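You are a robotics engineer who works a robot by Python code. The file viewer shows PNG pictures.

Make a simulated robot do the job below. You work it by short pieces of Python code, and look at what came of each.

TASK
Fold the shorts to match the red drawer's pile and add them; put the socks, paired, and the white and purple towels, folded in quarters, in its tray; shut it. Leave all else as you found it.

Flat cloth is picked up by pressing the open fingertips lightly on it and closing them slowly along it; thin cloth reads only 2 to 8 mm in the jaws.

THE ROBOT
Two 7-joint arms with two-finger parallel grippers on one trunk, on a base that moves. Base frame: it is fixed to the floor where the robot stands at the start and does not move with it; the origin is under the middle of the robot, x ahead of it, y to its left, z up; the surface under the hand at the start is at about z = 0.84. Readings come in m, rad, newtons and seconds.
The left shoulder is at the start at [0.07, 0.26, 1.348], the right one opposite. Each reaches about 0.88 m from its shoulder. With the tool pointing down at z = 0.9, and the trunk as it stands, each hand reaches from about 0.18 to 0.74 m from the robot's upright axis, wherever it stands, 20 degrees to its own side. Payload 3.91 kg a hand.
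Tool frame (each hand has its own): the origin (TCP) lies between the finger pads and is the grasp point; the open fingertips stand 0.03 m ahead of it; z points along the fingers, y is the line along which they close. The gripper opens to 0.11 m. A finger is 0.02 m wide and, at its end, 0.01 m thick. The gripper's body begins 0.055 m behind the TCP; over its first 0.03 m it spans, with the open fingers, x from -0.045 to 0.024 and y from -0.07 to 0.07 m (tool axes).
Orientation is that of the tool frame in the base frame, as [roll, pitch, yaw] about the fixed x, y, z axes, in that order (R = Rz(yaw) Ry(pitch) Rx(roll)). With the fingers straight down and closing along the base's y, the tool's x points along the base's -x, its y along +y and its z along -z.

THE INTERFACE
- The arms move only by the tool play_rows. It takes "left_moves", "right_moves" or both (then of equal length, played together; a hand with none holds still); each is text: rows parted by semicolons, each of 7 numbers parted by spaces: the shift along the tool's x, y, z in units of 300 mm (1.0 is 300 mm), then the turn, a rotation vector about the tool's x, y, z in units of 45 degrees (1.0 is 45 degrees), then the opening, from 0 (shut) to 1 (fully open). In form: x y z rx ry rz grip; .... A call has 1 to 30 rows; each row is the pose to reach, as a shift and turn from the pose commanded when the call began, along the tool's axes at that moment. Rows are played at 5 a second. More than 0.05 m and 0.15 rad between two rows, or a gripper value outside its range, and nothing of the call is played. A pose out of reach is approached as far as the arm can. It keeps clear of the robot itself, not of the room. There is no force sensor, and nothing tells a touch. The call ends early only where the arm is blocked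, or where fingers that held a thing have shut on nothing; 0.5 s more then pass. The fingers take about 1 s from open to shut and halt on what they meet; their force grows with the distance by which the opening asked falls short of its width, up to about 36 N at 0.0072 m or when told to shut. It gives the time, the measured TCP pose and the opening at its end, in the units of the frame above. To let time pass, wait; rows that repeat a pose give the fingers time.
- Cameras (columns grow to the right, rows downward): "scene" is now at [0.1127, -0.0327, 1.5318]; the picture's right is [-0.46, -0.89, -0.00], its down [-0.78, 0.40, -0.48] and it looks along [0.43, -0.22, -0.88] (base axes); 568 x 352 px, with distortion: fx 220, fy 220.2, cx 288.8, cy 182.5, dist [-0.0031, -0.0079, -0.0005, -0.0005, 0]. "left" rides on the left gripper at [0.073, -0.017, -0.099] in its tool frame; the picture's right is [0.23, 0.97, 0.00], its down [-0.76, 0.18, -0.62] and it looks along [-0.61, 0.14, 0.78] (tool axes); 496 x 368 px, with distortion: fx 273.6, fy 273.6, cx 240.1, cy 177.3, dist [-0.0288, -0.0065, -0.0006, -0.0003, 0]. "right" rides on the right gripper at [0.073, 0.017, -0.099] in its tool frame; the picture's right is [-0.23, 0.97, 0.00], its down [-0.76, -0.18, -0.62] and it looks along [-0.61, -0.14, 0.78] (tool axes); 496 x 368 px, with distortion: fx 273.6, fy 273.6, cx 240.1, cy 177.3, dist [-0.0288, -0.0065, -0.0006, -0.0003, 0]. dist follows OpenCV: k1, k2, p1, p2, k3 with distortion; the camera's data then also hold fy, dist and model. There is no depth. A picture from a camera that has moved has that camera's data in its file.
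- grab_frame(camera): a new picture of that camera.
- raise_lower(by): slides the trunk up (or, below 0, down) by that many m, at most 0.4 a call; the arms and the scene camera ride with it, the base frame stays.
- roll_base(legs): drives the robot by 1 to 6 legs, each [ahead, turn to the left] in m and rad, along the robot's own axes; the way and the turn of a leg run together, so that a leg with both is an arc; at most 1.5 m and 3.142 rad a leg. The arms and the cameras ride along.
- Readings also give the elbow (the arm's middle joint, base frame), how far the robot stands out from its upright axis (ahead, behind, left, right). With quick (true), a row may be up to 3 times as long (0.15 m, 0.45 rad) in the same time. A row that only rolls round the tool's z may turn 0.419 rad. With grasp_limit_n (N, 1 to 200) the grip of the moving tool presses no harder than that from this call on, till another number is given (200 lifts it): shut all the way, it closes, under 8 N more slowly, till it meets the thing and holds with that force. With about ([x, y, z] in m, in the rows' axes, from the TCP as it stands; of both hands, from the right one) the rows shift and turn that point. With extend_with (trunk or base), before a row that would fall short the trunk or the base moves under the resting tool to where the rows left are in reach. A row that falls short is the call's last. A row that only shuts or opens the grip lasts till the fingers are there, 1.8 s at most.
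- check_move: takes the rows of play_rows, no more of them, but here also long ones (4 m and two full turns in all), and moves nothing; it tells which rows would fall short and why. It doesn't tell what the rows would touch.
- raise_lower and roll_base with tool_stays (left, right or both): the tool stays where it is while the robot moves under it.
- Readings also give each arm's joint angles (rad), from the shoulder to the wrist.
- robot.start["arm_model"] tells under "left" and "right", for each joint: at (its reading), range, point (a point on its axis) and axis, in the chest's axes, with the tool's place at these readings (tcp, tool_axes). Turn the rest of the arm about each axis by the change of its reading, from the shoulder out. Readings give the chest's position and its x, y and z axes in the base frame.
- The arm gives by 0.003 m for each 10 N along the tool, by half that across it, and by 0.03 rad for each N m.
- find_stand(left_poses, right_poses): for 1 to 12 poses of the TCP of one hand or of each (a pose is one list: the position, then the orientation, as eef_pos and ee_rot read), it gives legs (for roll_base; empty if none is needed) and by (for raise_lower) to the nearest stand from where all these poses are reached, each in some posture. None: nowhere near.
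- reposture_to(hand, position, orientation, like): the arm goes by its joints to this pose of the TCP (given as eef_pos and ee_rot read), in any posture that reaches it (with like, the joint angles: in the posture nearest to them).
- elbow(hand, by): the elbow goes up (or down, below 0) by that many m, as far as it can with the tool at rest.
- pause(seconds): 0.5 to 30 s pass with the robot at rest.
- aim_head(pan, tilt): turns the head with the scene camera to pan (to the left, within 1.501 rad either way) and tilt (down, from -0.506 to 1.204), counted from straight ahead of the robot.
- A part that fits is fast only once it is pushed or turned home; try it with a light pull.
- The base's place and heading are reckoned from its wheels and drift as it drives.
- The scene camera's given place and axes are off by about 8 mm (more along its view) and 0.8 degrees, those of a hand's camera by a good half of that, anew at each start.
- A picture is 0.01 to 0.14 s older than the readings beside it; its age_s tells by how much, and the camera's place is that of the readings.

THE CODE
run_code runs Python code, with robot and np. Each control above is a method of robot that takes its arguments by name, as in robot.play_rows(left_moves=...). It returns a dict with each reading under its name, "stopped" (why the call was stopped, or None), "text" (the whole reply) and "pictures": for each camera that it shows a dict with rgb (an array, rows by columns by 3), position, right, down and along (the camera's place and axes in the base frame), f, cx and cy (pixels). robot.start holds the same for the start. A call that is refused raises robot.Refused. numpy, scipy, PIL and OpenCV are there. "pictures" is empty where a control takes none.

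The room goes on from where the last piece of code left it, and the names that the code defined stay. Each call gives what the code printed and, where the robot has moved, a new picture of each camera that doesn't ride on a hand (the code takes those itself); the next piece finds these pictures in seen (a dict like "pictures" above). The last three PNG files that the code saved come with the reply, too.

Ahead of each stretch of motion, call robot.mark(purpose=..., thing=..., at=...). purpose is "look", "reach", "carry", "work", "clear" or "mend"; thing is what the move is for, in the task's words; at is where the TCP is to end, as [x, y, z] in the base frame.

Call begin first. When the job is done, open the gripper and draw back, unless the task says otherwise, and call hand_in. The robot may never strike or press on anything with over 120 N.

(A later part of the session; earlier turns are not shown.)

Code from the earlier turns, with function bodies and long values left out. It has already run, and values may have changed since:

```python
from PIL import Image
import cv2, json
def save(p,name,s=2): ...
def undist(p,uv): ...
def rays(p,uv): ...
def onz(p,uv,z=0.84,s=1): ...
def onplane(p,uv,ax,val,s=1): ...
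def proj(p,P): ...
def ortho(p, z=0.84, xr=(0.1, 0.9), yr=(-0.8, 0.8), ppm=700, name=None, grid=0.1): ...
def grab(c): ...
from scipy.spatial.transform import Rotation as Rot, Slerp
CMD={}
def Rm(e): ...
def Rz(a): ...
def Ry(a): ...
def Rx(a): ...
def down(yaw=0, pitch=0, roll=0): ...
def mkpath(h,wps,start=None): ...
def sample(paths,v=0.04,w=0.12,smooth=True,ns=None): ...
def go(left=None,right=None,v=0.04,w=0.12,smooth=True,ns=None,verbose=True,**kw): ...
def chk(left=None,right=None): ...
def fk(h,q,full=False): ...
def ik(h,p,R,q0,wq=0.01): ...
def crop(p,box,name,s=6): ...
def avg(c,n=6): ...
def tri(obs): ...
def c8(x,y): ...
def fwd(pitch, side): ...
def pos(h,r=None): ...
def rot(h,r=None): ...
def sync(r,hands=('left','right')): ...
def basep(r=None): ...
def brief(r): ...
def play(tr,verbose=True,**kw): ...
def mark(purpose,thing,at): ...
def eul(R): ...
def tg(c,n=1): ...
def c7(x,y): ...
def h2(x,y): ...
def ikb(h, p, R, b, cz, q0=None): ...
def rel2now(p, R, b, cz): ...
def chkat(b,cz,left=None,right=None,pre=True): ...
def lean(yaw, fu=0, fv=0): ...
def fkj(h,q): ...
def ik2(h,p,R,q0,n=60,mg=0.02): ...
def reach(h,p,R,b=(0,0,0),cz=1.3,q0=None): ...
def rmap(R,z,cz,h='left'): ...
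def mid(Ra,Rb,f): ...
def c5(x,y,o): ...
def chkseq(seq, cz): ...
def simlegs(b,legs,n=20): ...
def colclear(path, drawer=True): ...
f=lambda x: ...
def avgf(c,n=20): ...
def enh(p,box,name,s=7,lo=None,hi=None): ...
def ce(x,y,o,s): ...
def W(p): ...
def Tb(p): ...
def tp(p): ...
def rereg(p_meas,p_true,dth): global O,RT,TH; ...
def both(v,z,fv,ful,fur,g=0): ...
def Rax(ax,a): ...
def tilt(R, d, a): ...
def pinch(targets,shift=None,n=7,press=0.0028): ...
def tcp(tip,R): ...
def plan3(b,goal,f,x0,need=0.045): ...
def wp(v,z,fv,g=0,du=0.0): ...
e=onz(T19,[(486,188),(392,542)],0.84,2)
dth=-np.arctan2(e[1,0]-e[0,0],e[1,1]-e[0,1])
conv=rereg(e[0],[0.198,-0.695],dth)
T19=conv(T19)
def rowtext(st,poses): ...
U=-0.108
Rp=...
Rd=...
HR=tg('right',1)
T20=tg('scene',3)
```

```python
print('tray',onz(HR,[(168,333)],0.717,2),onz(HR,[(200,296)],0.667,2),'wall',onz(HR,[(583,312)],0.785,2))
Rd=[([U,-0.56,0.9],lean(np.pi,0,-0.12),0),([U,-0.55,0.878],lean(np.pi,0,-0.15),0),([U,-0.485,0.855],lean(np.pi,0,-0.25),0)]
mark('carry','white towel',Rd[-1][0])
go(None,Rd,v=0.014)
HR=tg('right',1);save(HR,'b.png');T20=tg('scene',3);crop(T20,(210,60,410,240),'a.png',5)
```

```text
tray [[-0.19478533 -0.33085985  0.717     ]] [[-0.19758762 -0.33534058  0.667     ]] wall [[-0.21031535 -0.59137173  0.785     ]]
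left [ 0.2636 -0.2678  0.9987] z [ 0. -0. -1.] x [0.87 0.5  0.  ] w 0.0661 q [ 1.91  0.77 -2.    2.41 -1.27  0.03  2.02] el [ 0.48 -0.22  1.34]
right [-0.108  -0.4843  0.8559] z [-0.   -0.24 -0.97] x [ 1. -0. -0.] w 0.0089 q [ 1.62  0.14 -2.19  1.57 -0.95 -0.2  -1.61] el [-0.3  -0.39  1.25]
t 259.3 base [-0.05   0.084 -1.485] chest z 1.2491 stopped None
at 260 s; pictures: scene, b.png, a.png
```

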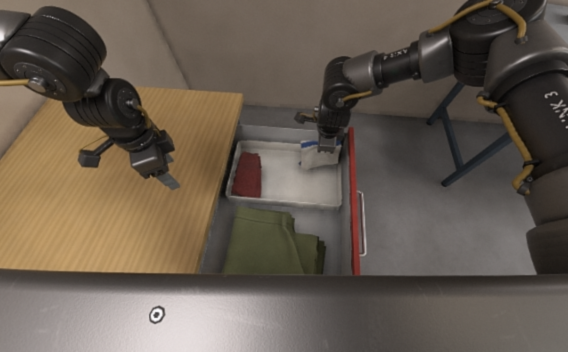

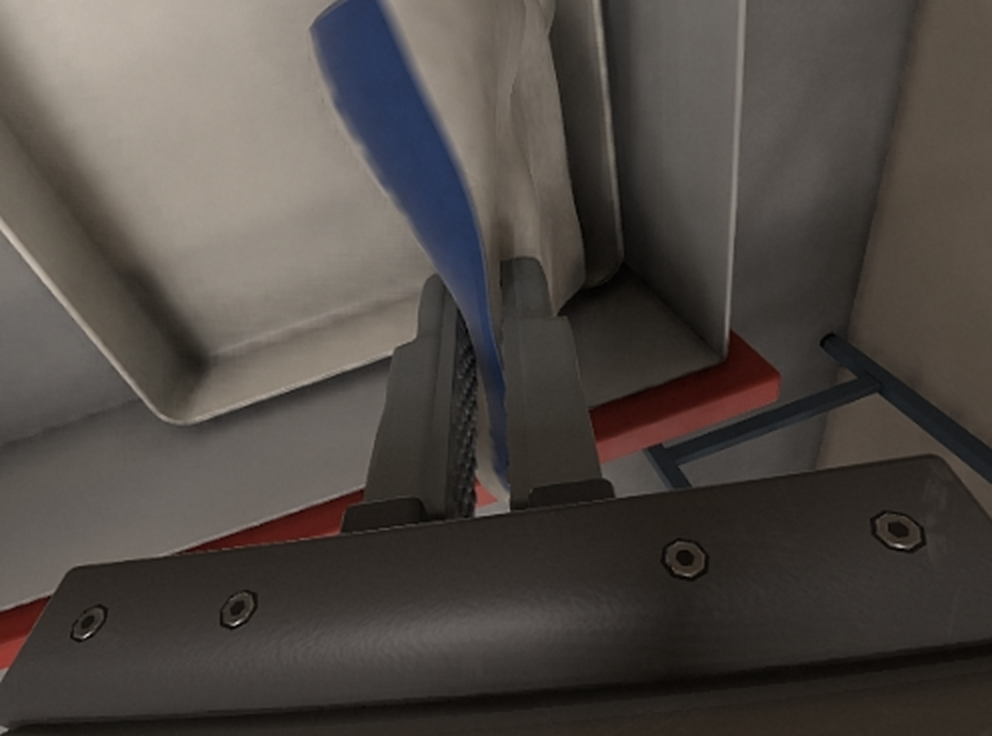

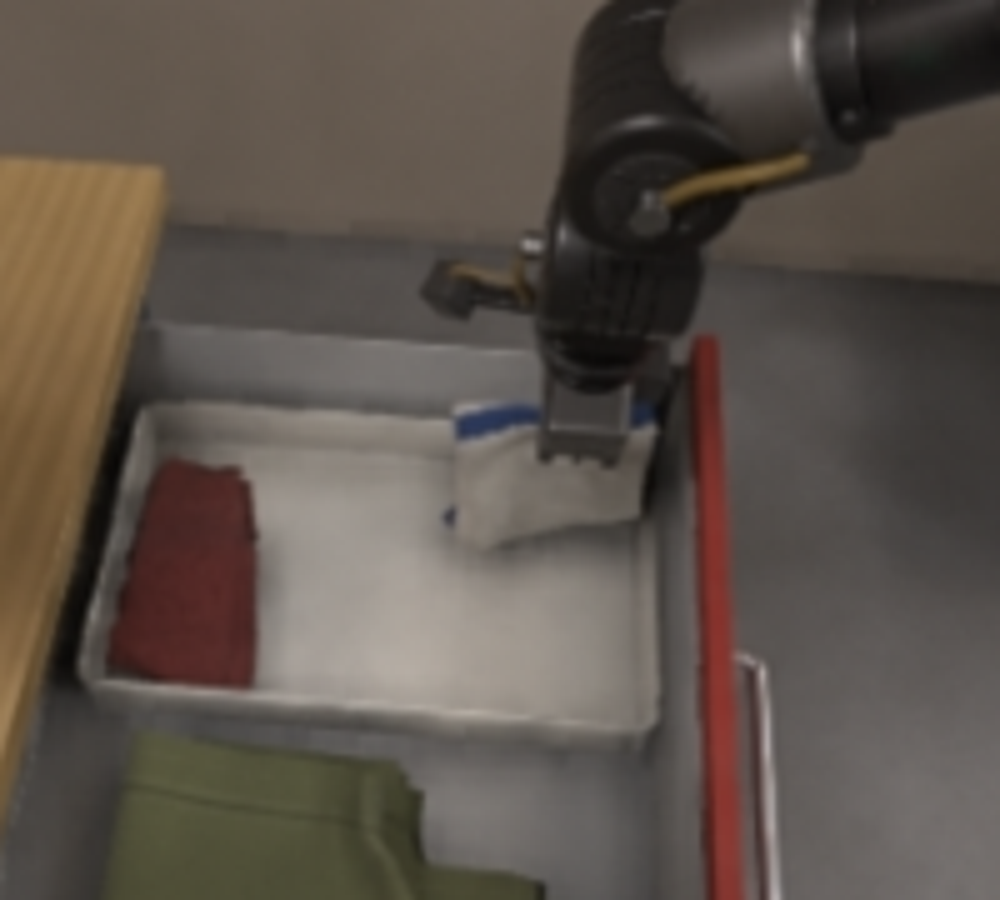

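```python
U=-0.112
Rd=[([U,-0.472,0.82],lean(np.pi,0,-0.32),0),([U,-0.44,0.775],lean(np.pi,0,-0.42),0),([U,-0.378,0.728],lean(np.pi,0,-0.5),0)]
t=chk(None,Rd)
assert 'every row' in t['text']
mark('carry','white towel',Rd[-1][0])
go(None,Rd,v=0.014)
HR=tg('right',1);save(HR,'b.png');T20=tg('scene',3);crop(T20,(210,60,410,240),'a.png',5)
```

```text
every row is in reach
left [ 0.2636 -0.2679  0.9987] z [ 0. -0. -1.] x [0.87 0.5  0.  ] w 0.0661 q [ 1.91  0.77 -2.    2.41 -1.27  0.02  2.02] el [ 0.48 -0.22  1.34]
right [-0.1118 -0.3774  0.7285] z [ 0.   -0.47 -0.88] x [1. 0. 0.] w 0.0089 q [ 1.2   0.13 -2.17  1.69 -1.   -0.92 -1.49] el [-0.3  -0.36  1.1 ]
t 263.1 base [-0.05   0.084 -1.485] chest z 1.2516 stopped None
at 263 s; pictures: scene, b.png, a.png
```

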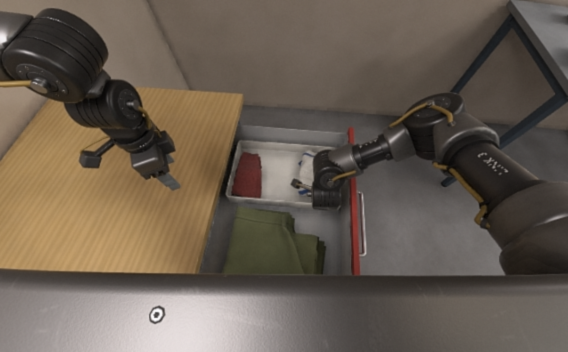

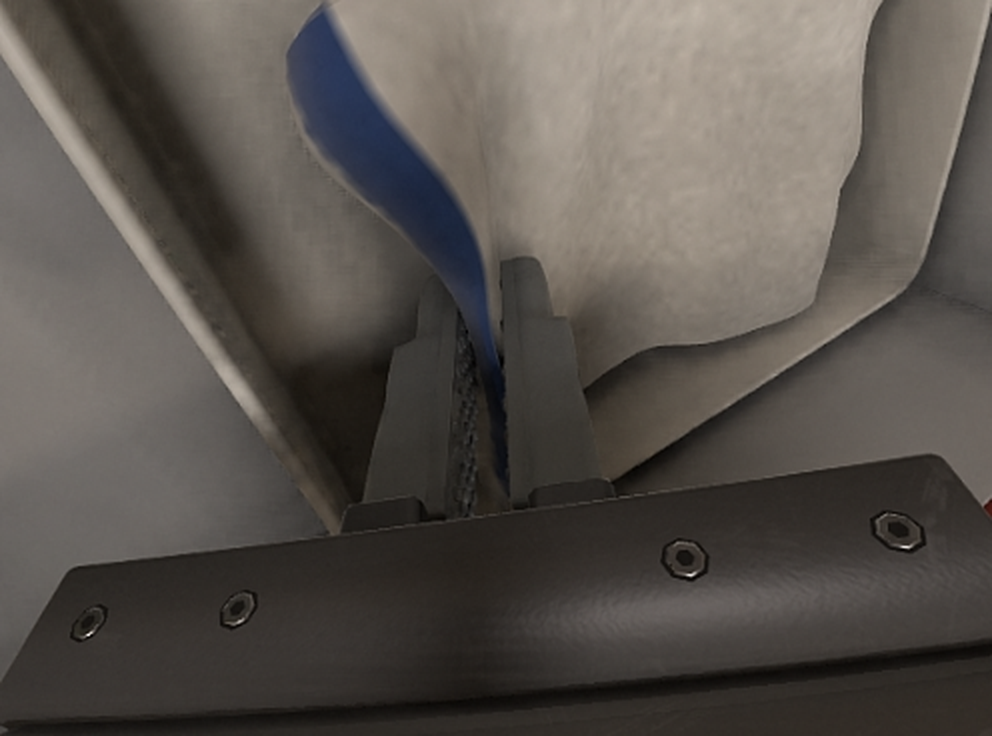

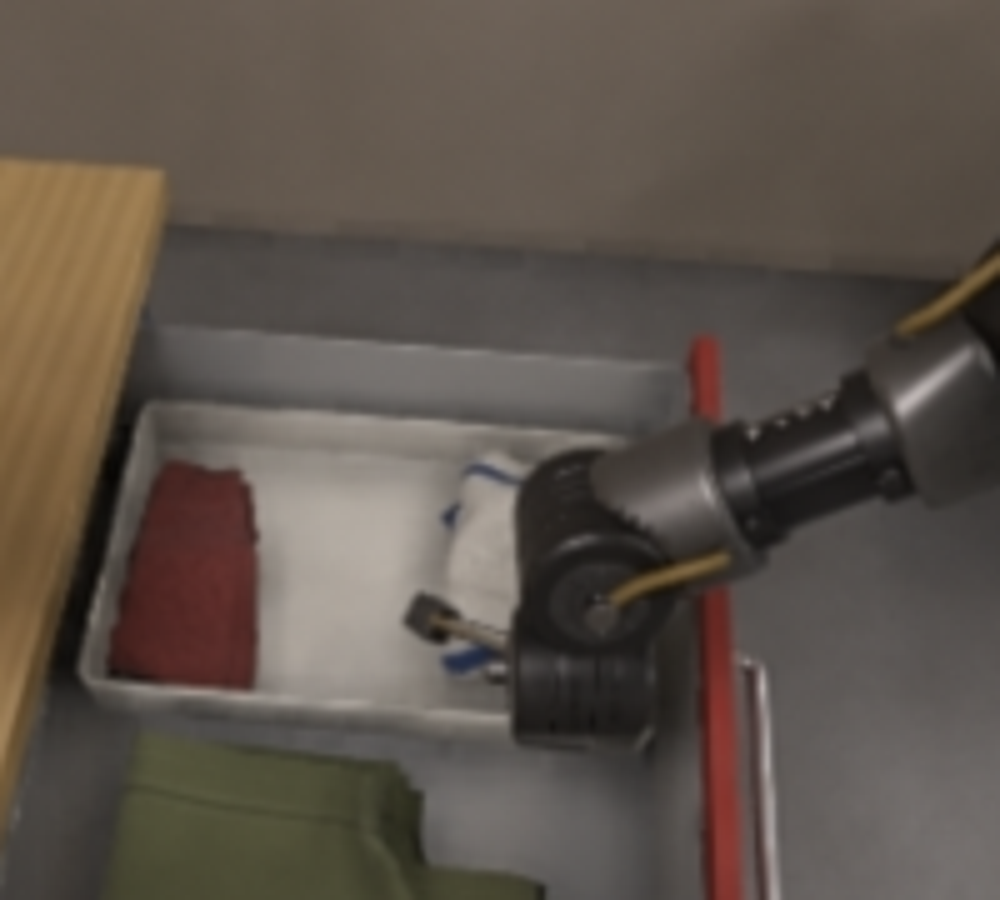

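```python
HR=tg('right',3)
ortho(HR,z=0.685,xr=(-0.22,0.0),yr=(-0.62,-0.3),ppm=3000,name='b.png',grid=0.02)
Tf=avgf('scene',12);enh(Tf,(280,135,345,210),'a.png',12,40,200)
```

```text
at 263 s; pictures: b.png, a.png
```

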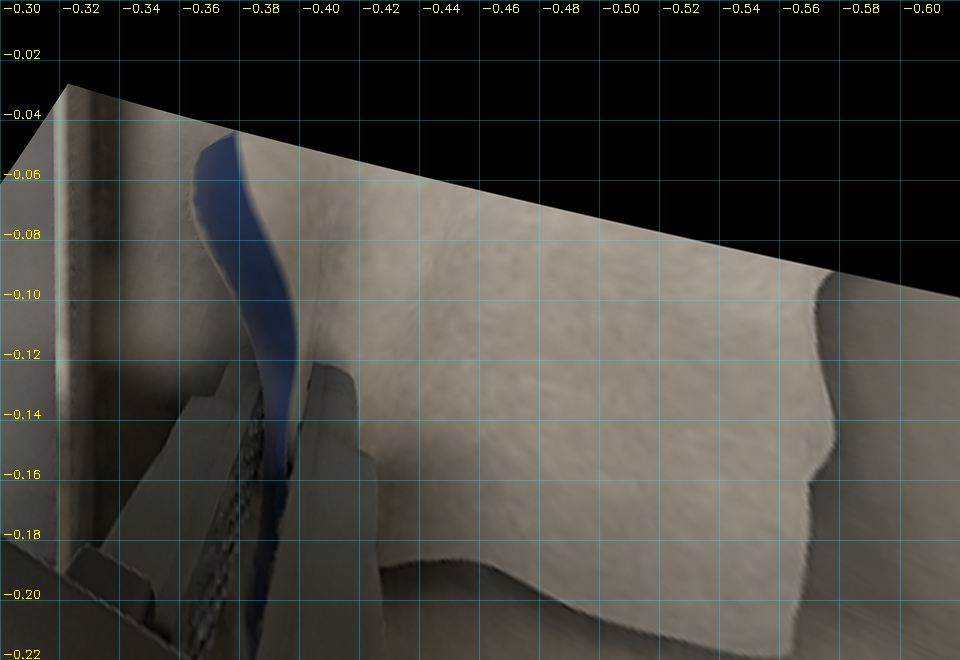

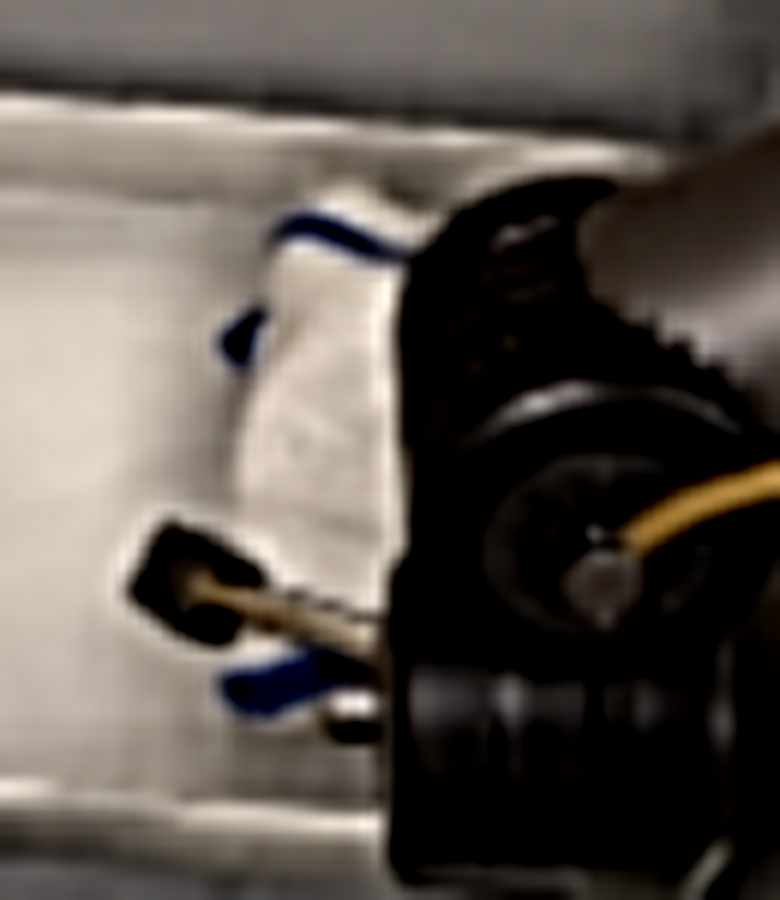

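```python
Rd=[([U,-0.44,0.80],lean(np.pi,0,-0.55),0),([U,-0.50,0.875],lean(np.pi,0,-0.6),0),([U,-0.54,0.915],lean(np.pi,0,-0.65),0)]
t=chk(None,Rd)
assert 'every row' in t['text']
mark('mend','white towel',Rd[-1][0])
go(None,Rd,v=0.02)
HR=tg('right',1);save(HR,'b.png');Tf=avgf('scene',8);enh(Tf,(270,90,370,210),'a.png',8,30,200)
```

```text
every row is in reach
left [ 0.2636 -0.2678  0.9987] z [ 0. -0. -1.] x [0.87 0.5  0.  ] w 0.0661 q [ 1.91  0.77 -2.    2.41 -1.27  0.02  2.02] el [ 0.48 -0.22  1.34]
right [-0.1113 -0.5387  0.9155] z [ 0.   -0.61 -0.79] x [ 1. -0.  0.] w 0.0089 q [ 1.57  0.22 -1.99  1.66 -1.11 -0.69 -1.63] el [-0.32 -0.39  1.24]
t 266.4 base [-0.05   0.084 -1.485] chest z 1.2516 stopped None
at 267 s; pictures: scene, b.png, a.png
```

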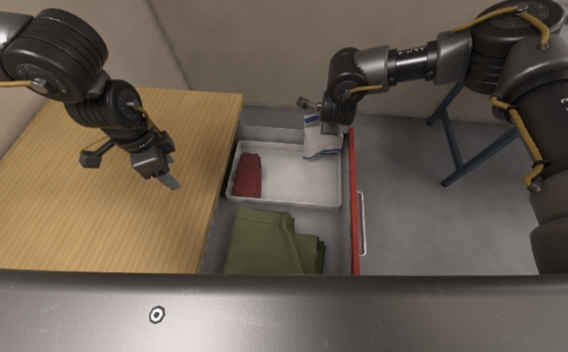

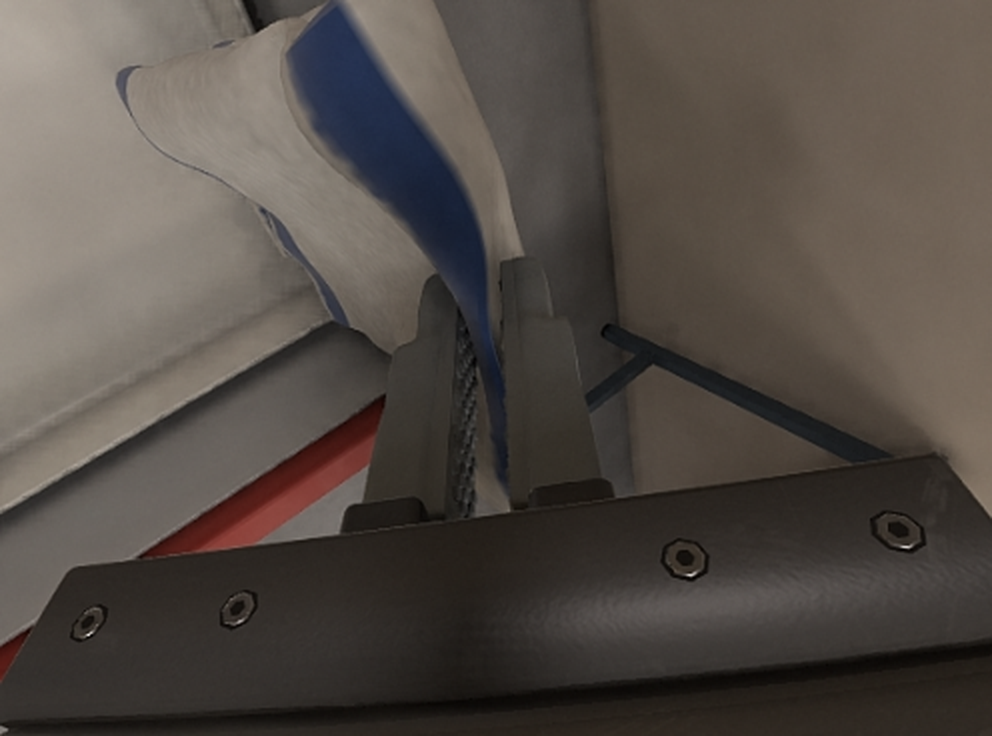

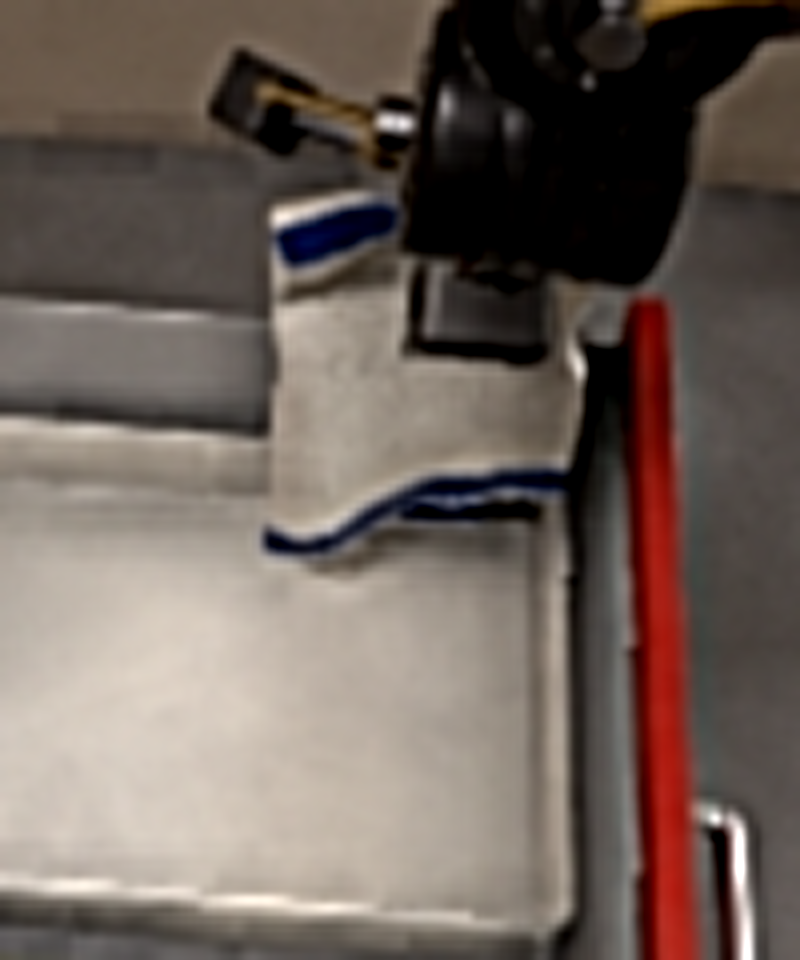

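```python
print(tri([(HR,h2(130,68)),(Tf,ce(268,538,(270,90),8))]))
print(tri([(HR,h2(116,85)),(Tf,ce(310,548,(270,90),8))]))
print(tri([(HR,h2(346,324)),(Tf,ce(567,482,(270,90),8))]))
print('tray far rim',onz(HR,[(240,0),(258,30)],0.717,2))
```

```text
(array([-0.05046011, -0.52258593,  0.70210926]), [array([0.4, 0.7]), array([-0.1, -0. ])])
(array([-0.06272902, -0.51356112,  0.70922129]), [array([ 6.4, 10.8]), array([-2.3, -0.1])])
(array([-0.19538217, -0.55292758,  0.72890253]), [array([-2.1, -1.1]), array([ 0.5, -0.5])])
tray far rim [[-0.03875835 -0.57548086  0.717     ]
 [-0.05142782 -0.57777791  0.717     ]]
at 267 s; pictures: none, as the robot has not moved
```

```python
U=-0.10
Rd=[([U,-0.562,0.912],lean(np.pi,0,-0.7),0),([U,-0.555,0.888],lean(np.pi,0,-0.7),0),([U,-0.51,0.855],lean(np.pi,0,-0.7),0),([U,-0.465,0.815],lean(np.pi,0,-0.68),0),([U,-0.415,0.772],lean(np.pi,0,-0.62),0),([U-0.004,-0.368,0.735],lean(np.pi,0,-0.55),0)]
t=chk(None,Rd)
assert 'every row' in t['text']
mark('carry','white towel',Rd[-1][0])
go(None,Rd,v=0.013)
HR=tg('right',1);save(HR,'b.png');Tf=avgf('scene',8);enh(Tf,(280,135,345,210),'a.png',12,40,200)
```

```text
every row is in reach
left [ 0.2635 -0.2678  0.9987] z [ 0. -0. -1.] x [0.87 0.5  0.  ] w 0.0661 q [ 1.91  0.77 -2.    2.41 -1.27  0.02  2.02] el [ 0.48 -0.22  1.34]
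right [-0.1034 -0.3675  0.736 ] z [-0.   -0.52 -0.85] x [ 1. -0. -0.] w 0.0089 q [ 1.18  0.1  -2.14  1.71 -1.13 -1.01 -1.37] el [-0.28 -0.35  1.09]
t 272.5 base [-0.05   0.084 -1.485] chest z 1.2518 stopped None
at 272 s; pictures: scene, b.png, a.png
```

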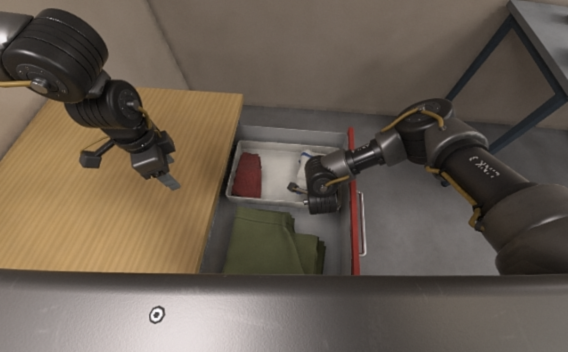

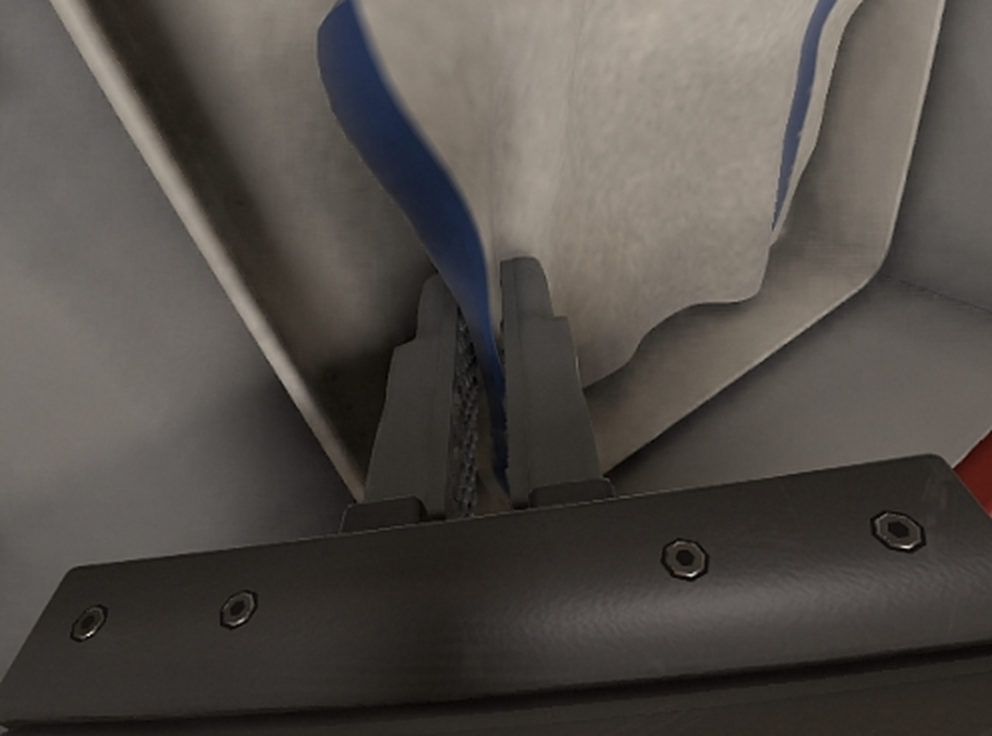

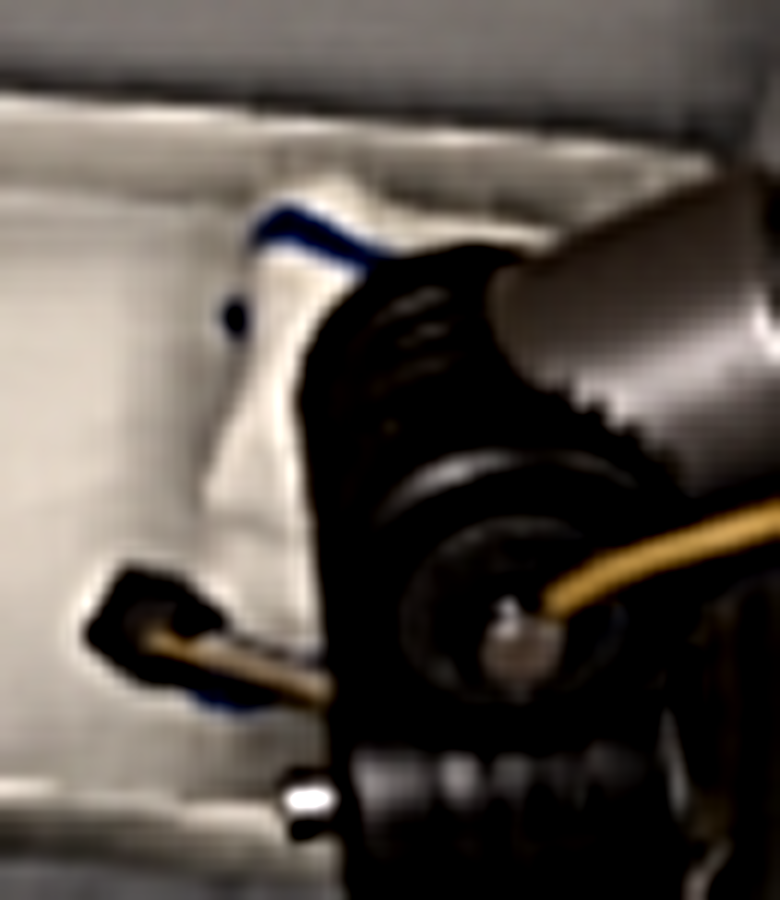

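```python
U=-0.104
Rd=[([U,-0.355,0.728],lean(np.pi,0,-0.5),0),([U,-0.355,0.728],lean(np.pi,0,-0.45),0.22),([U,-0.345,0.745],lean(np.pi,0,-0.35),0.25),([U,-0.345,0.83],lean(np.pi,0,-0.2),0.35),([-0.09,-0.42,0.93],lean(np.pi-0.3),0.5)]
t=chk(None,Rd)
assert 'every row' in t['text']
mark('clear','white towel',Rd[-1][0])
go(None,Rd,v=[0.008,0.01,0.012,0.03,0.035],ns=[0,3,0,0,0])
HR=tg('right',2);save(HR,'b.png');Tf=avgf('scene',8);enh(Tf,(220,125,360,220),'a.png',8,30,220)
ortho(HR,z=0.685,xr=(-0.25,0.05),yr=(-0.62,-0.28),ppm=2600,name='c.png',grid=0.02)
```

```text
every row is in reach
left [ 0.2635 -0.2677  0.9981] z [ 0.  0. -1.] x [0.87 0.5  0.  ] w 0.0661 q [ 1.9   0.77 -2.    2.4  -1.26  0.02  2.02] el [ 0.48 -0.22  1.34]
right [-0.0895 -0.4184  0.9306] z [ 0. -0. -1.] x [ 0.96 -0.29  0.  ] w 0.0548 q [ 1.66  0.18 -1.93  1.7  -1.22  0.05 -1.24] el [-0.31 -0.39  1.28]
t 275.8 base [-0.05   0.084 -1.485] chest z 1.2524 stopped None
at 276 s; pictures: scene, b.png, a.png, c.png
```

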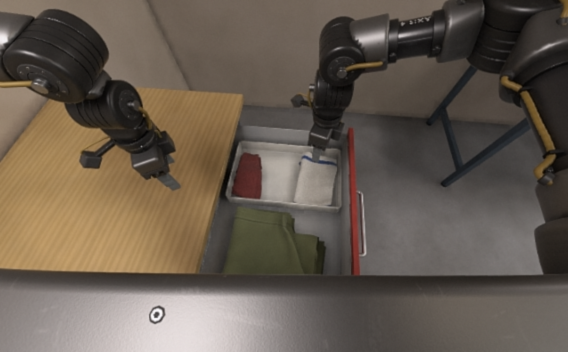

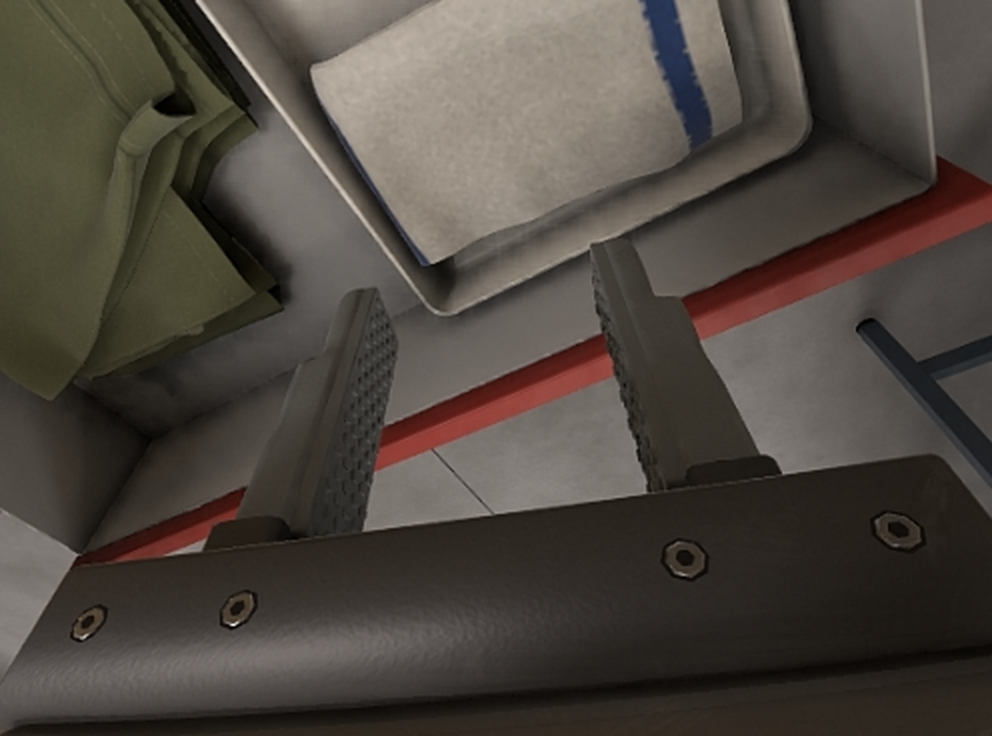

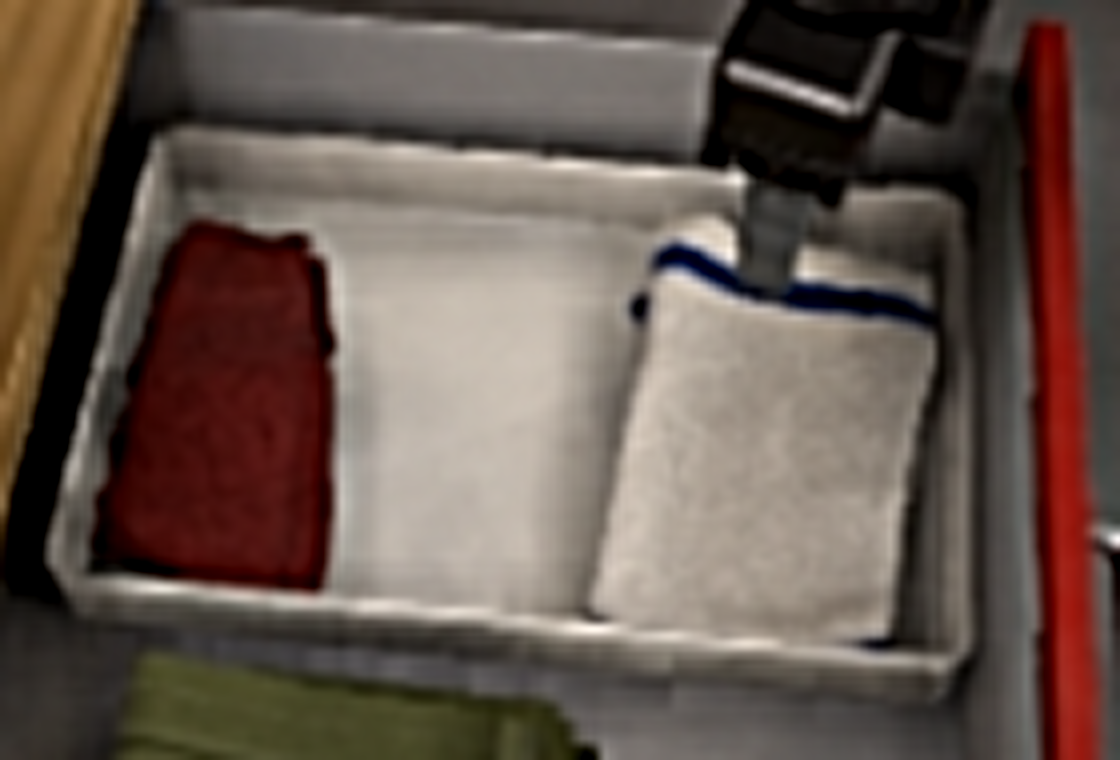

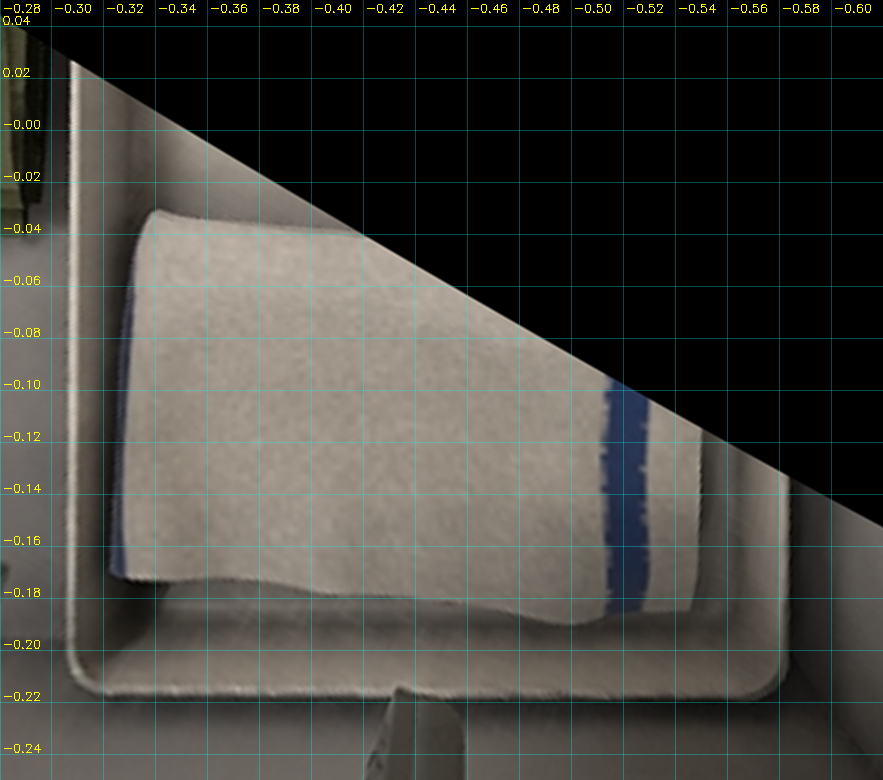

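```python
b=basep()
legs=plan3(b,np.array([0.085,0.58,0.25]),lambda x:[[x[0],x[1]],[0,x[2]],[x[3],x[4]]],[-0.46,0.1,1.6,0.18,0.0],need=0.06)
mark('reach','purple towel',[0.72,0.77,0.99])
r=robot.roll_base(legs=legs);print(r['stopped']);sync(r);brief(r)
T21=tg('scene',8);save(T21,'a.png')
```

```text
[[-0.45, 0.094], [0.0, 1.639], [0.201, 0.001]] [0.085 0.58  0.25 ] [0.09  0.141 0.139] [0.264 0.141 0.139]
None
left [0.3665 0.9561 0.9991] z [ 0.  0. -1.] x [-0.65  0.76  0.  ] w 0.0661 q [ 1.9   0.77 -2.    2.41 -1.27  0.02  2.02] el [0.28 1.16 1.34]
right [0.5817 0.6372 0.9311] z [ 0.  0. -1.] x [0.11 0.99 0.  ] w 0.0548 q [ 1.67  0.18 -1.93  1.71 -1.22  0.04 -1.24] el [0.59 0.42 1.28]
t 284.3 base [0.081 0.583 0.285] chest z 1.2519 stopped None
at 284 s; pictures: scene, a.png
```

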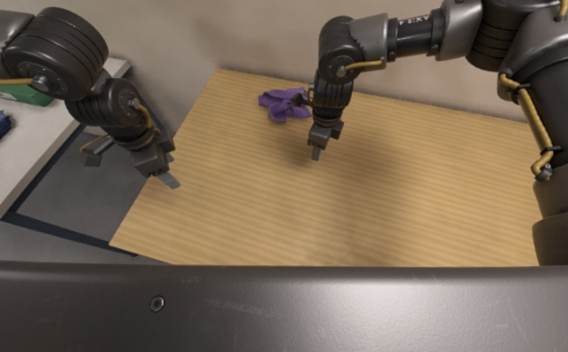

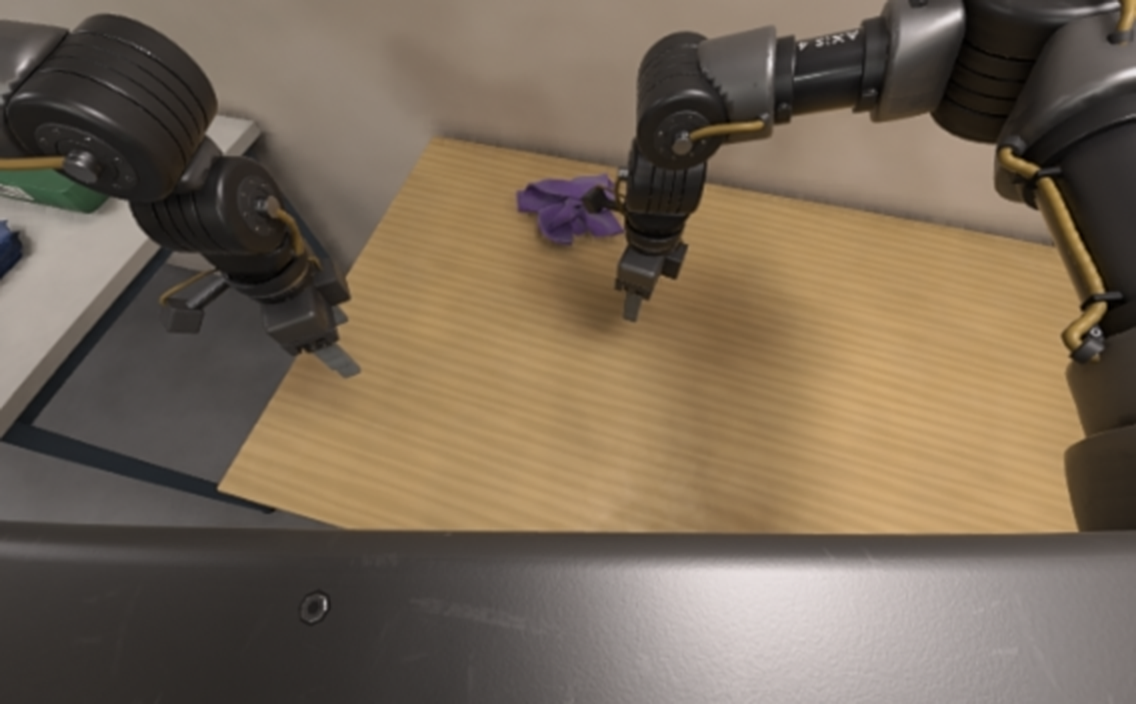

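```python
e=onz(T21,[(219,488),(435,138),(350,528)],0.84,2);print(e)
dth=np.arctan2(e[1,1]-e[0,1],e[1,0]-e[0,0]);print(dth,-np.arctan2(e[2,0]-e[0,0],e[2,1]-e[0,1])+np.pi)
e2=onz(T21,[(435,138),(1050,243)],0.84,2);print(e2,np.arctan2(e2[1,0]-e2[0,0],-(e2[1,1]-e2[0,1])))
conv=rereg(e[0],[0.195,1.095],np.arctan2(e2[1,0]-e2[0,0],-(e2[1,1]-e2[0,1])));T21=conv(T21);print(basep())
ortho(T21,z=0.85,xr=(0.6,0.95),yr=(0.55,1.0),ppm=2000,name='c.png',grid=0.05)
Lp=[([0.52,0.92,1.0],down(-0.86),0.6),([0.69,0.86,0.99],down(-0.7),0.6)]
Rp=[([0.62,0.6,0.97],down(3.4),0.5),([0.74,0.62,0.97],lean(2.2,0.1),0.5)]
t=chk(Lp,Rp)
```

```text
[[0.17391146 1.1059815  0.84      ]
 [0.90602307 1.12780987 0.84      ]
 [0.17884255 0.91229744 0.84      ]]
0.02980680480067146 0.025453959789785596
[[ 0.90602307  1.12780987  0.84      ]
 [ 0.95855337 -0.04941236  0.84      ]] 0.04459266684778138
[0.07881372 0.57633974 0.24073347]
every row is in reach
at 284 s; pictures: scene, c.png
```

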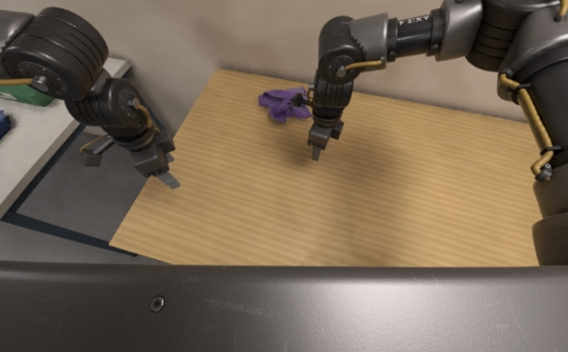

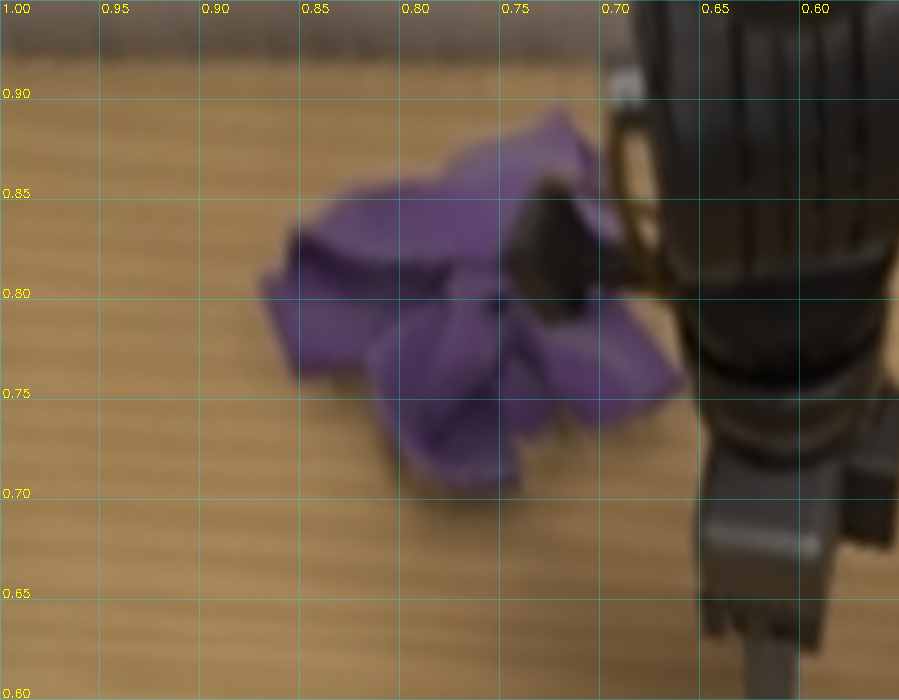

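```python
Lp=[([0.52,0.91,1.0],down(-0.86),0.6),([0.70,0.84,0.99],down(-0.7),0.6)]
Rp=[([0.64,0.6,0.97],down(3.4),0.5),([0.75,0.63,0.97],lean(2.0,0.15),0.5)]
t=chk(Lp,Rp)
assert 'every row' in t['text']
mark('reach','purple towel',Lp[-1][0])
go(Lp,Rp,w=0.145)
def gam(p,name,s=2,g=0.7,box=None):
    a=(np.clip(p['rgb'].astype(np.float32)/255,0,1)**g*255).astype(np.uint8);im=Image.fromarray(a)
    if box: im=im.crop(box)
    im.resize((im.width*s,im.height*s),Image.LANCZOS).save(name)
HL=tg('left',4);HR=tg('right',4);gam(HL,'a.png');gam(HR,'b.png')
```

```text
every row is in reach
left [0.7017 0.8388 0.9891] z [-0.  0. -1.] x [-0.77  0.64  0.  ] w 0.0661 q [ 1.74 -0.07 -2.21  0.77 -1.22  0.58  1.52] el [0.46 0.88 1.3 ]
right [0.7509 0.6296 0.9696] z [ 0.15  0.   -0.99] x [ 0.41 -0.91  0.06] w 0.0548 q [ 1.69  0.03 -1.99  0.97 -1.24  0.19  0.78] el [0.57 0.44 1.28]
t 289.2 base [0.079 0.576 0.241] chest z 1.2479 stopped None
at 289 s; pictures: scene, a.png, b.png
```

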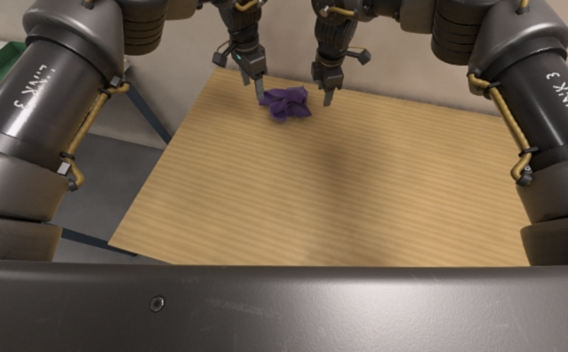

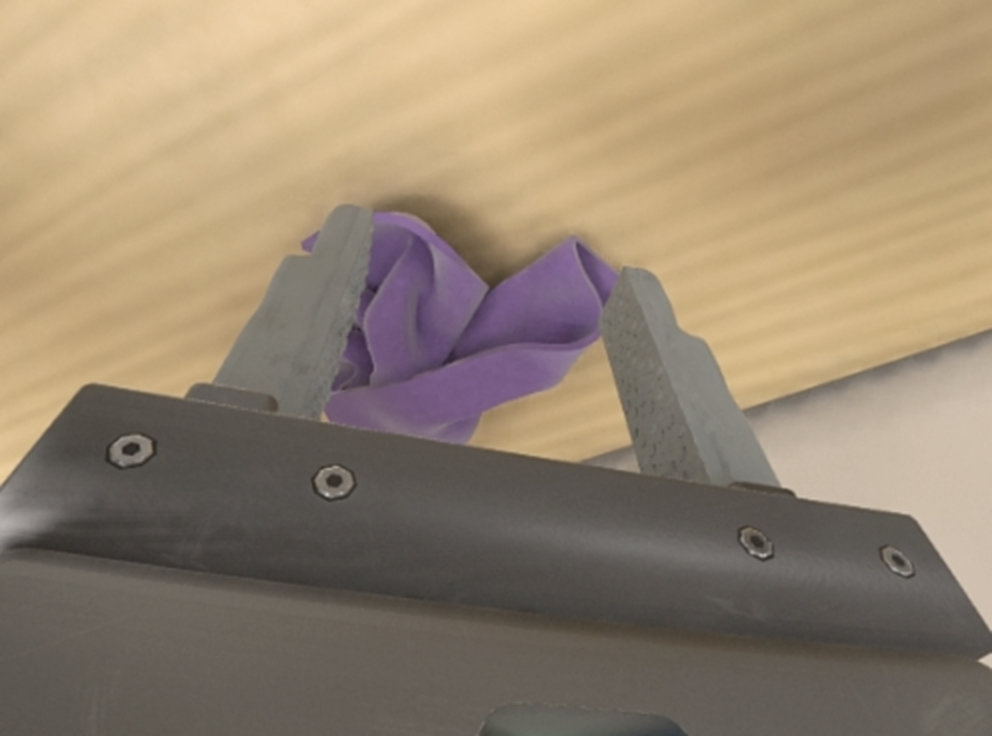

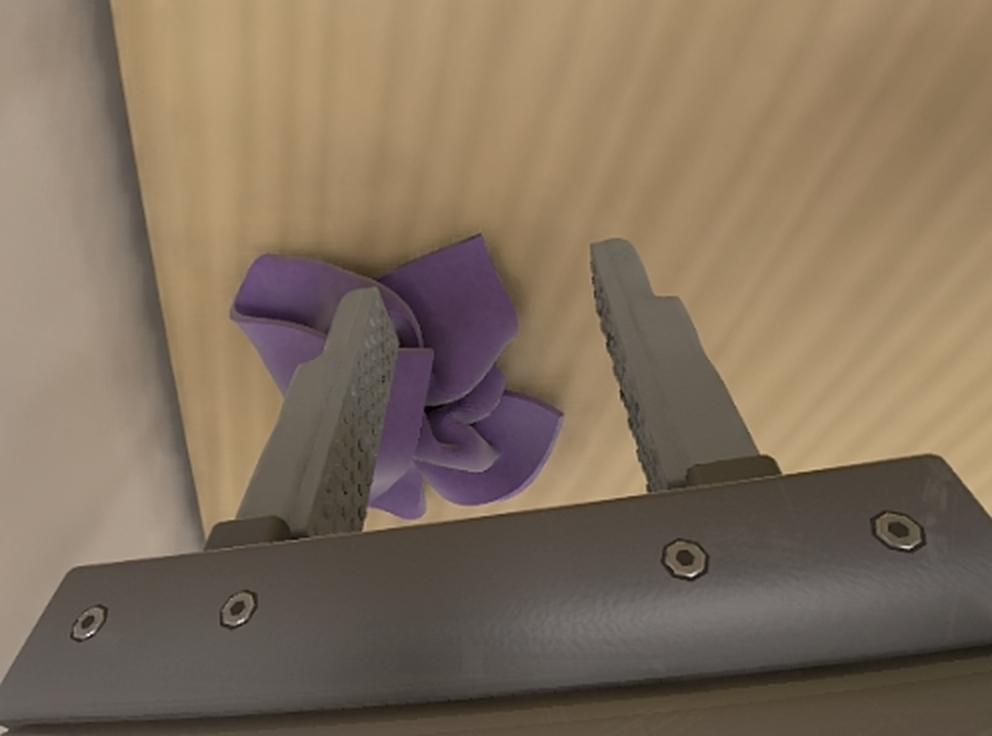

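```python
Hf=avgf('right',12);Lf=avgf('left',12)
def enh2(p,box,name,s):
    a=p['rgb'][box[1]:box[3],box[0]:box[2]].astype(np.float32)
    g=cv2.resize(a,None,fx=s,fy=s,interpolation=cv2.INTER_CUBIC)
    g=g+1.0*(g-cv2.GaussianBlur(g,(0,0),s*2.0))
    Image.fromarray((np.clip(g/170,0,1)**0.7*255).astype(np.uint8)).save(name)
enh2(Hf,(105,105,295,275),'a.png',6);enh2(Lf,(140,90,320,235),'b.png',6)
Tf=avgf('scene',16);enh2(Tf,(248,75,322,132),'c.png',14)
```

```text
at 289 s; pictures: a.png, b.png, c.png
```

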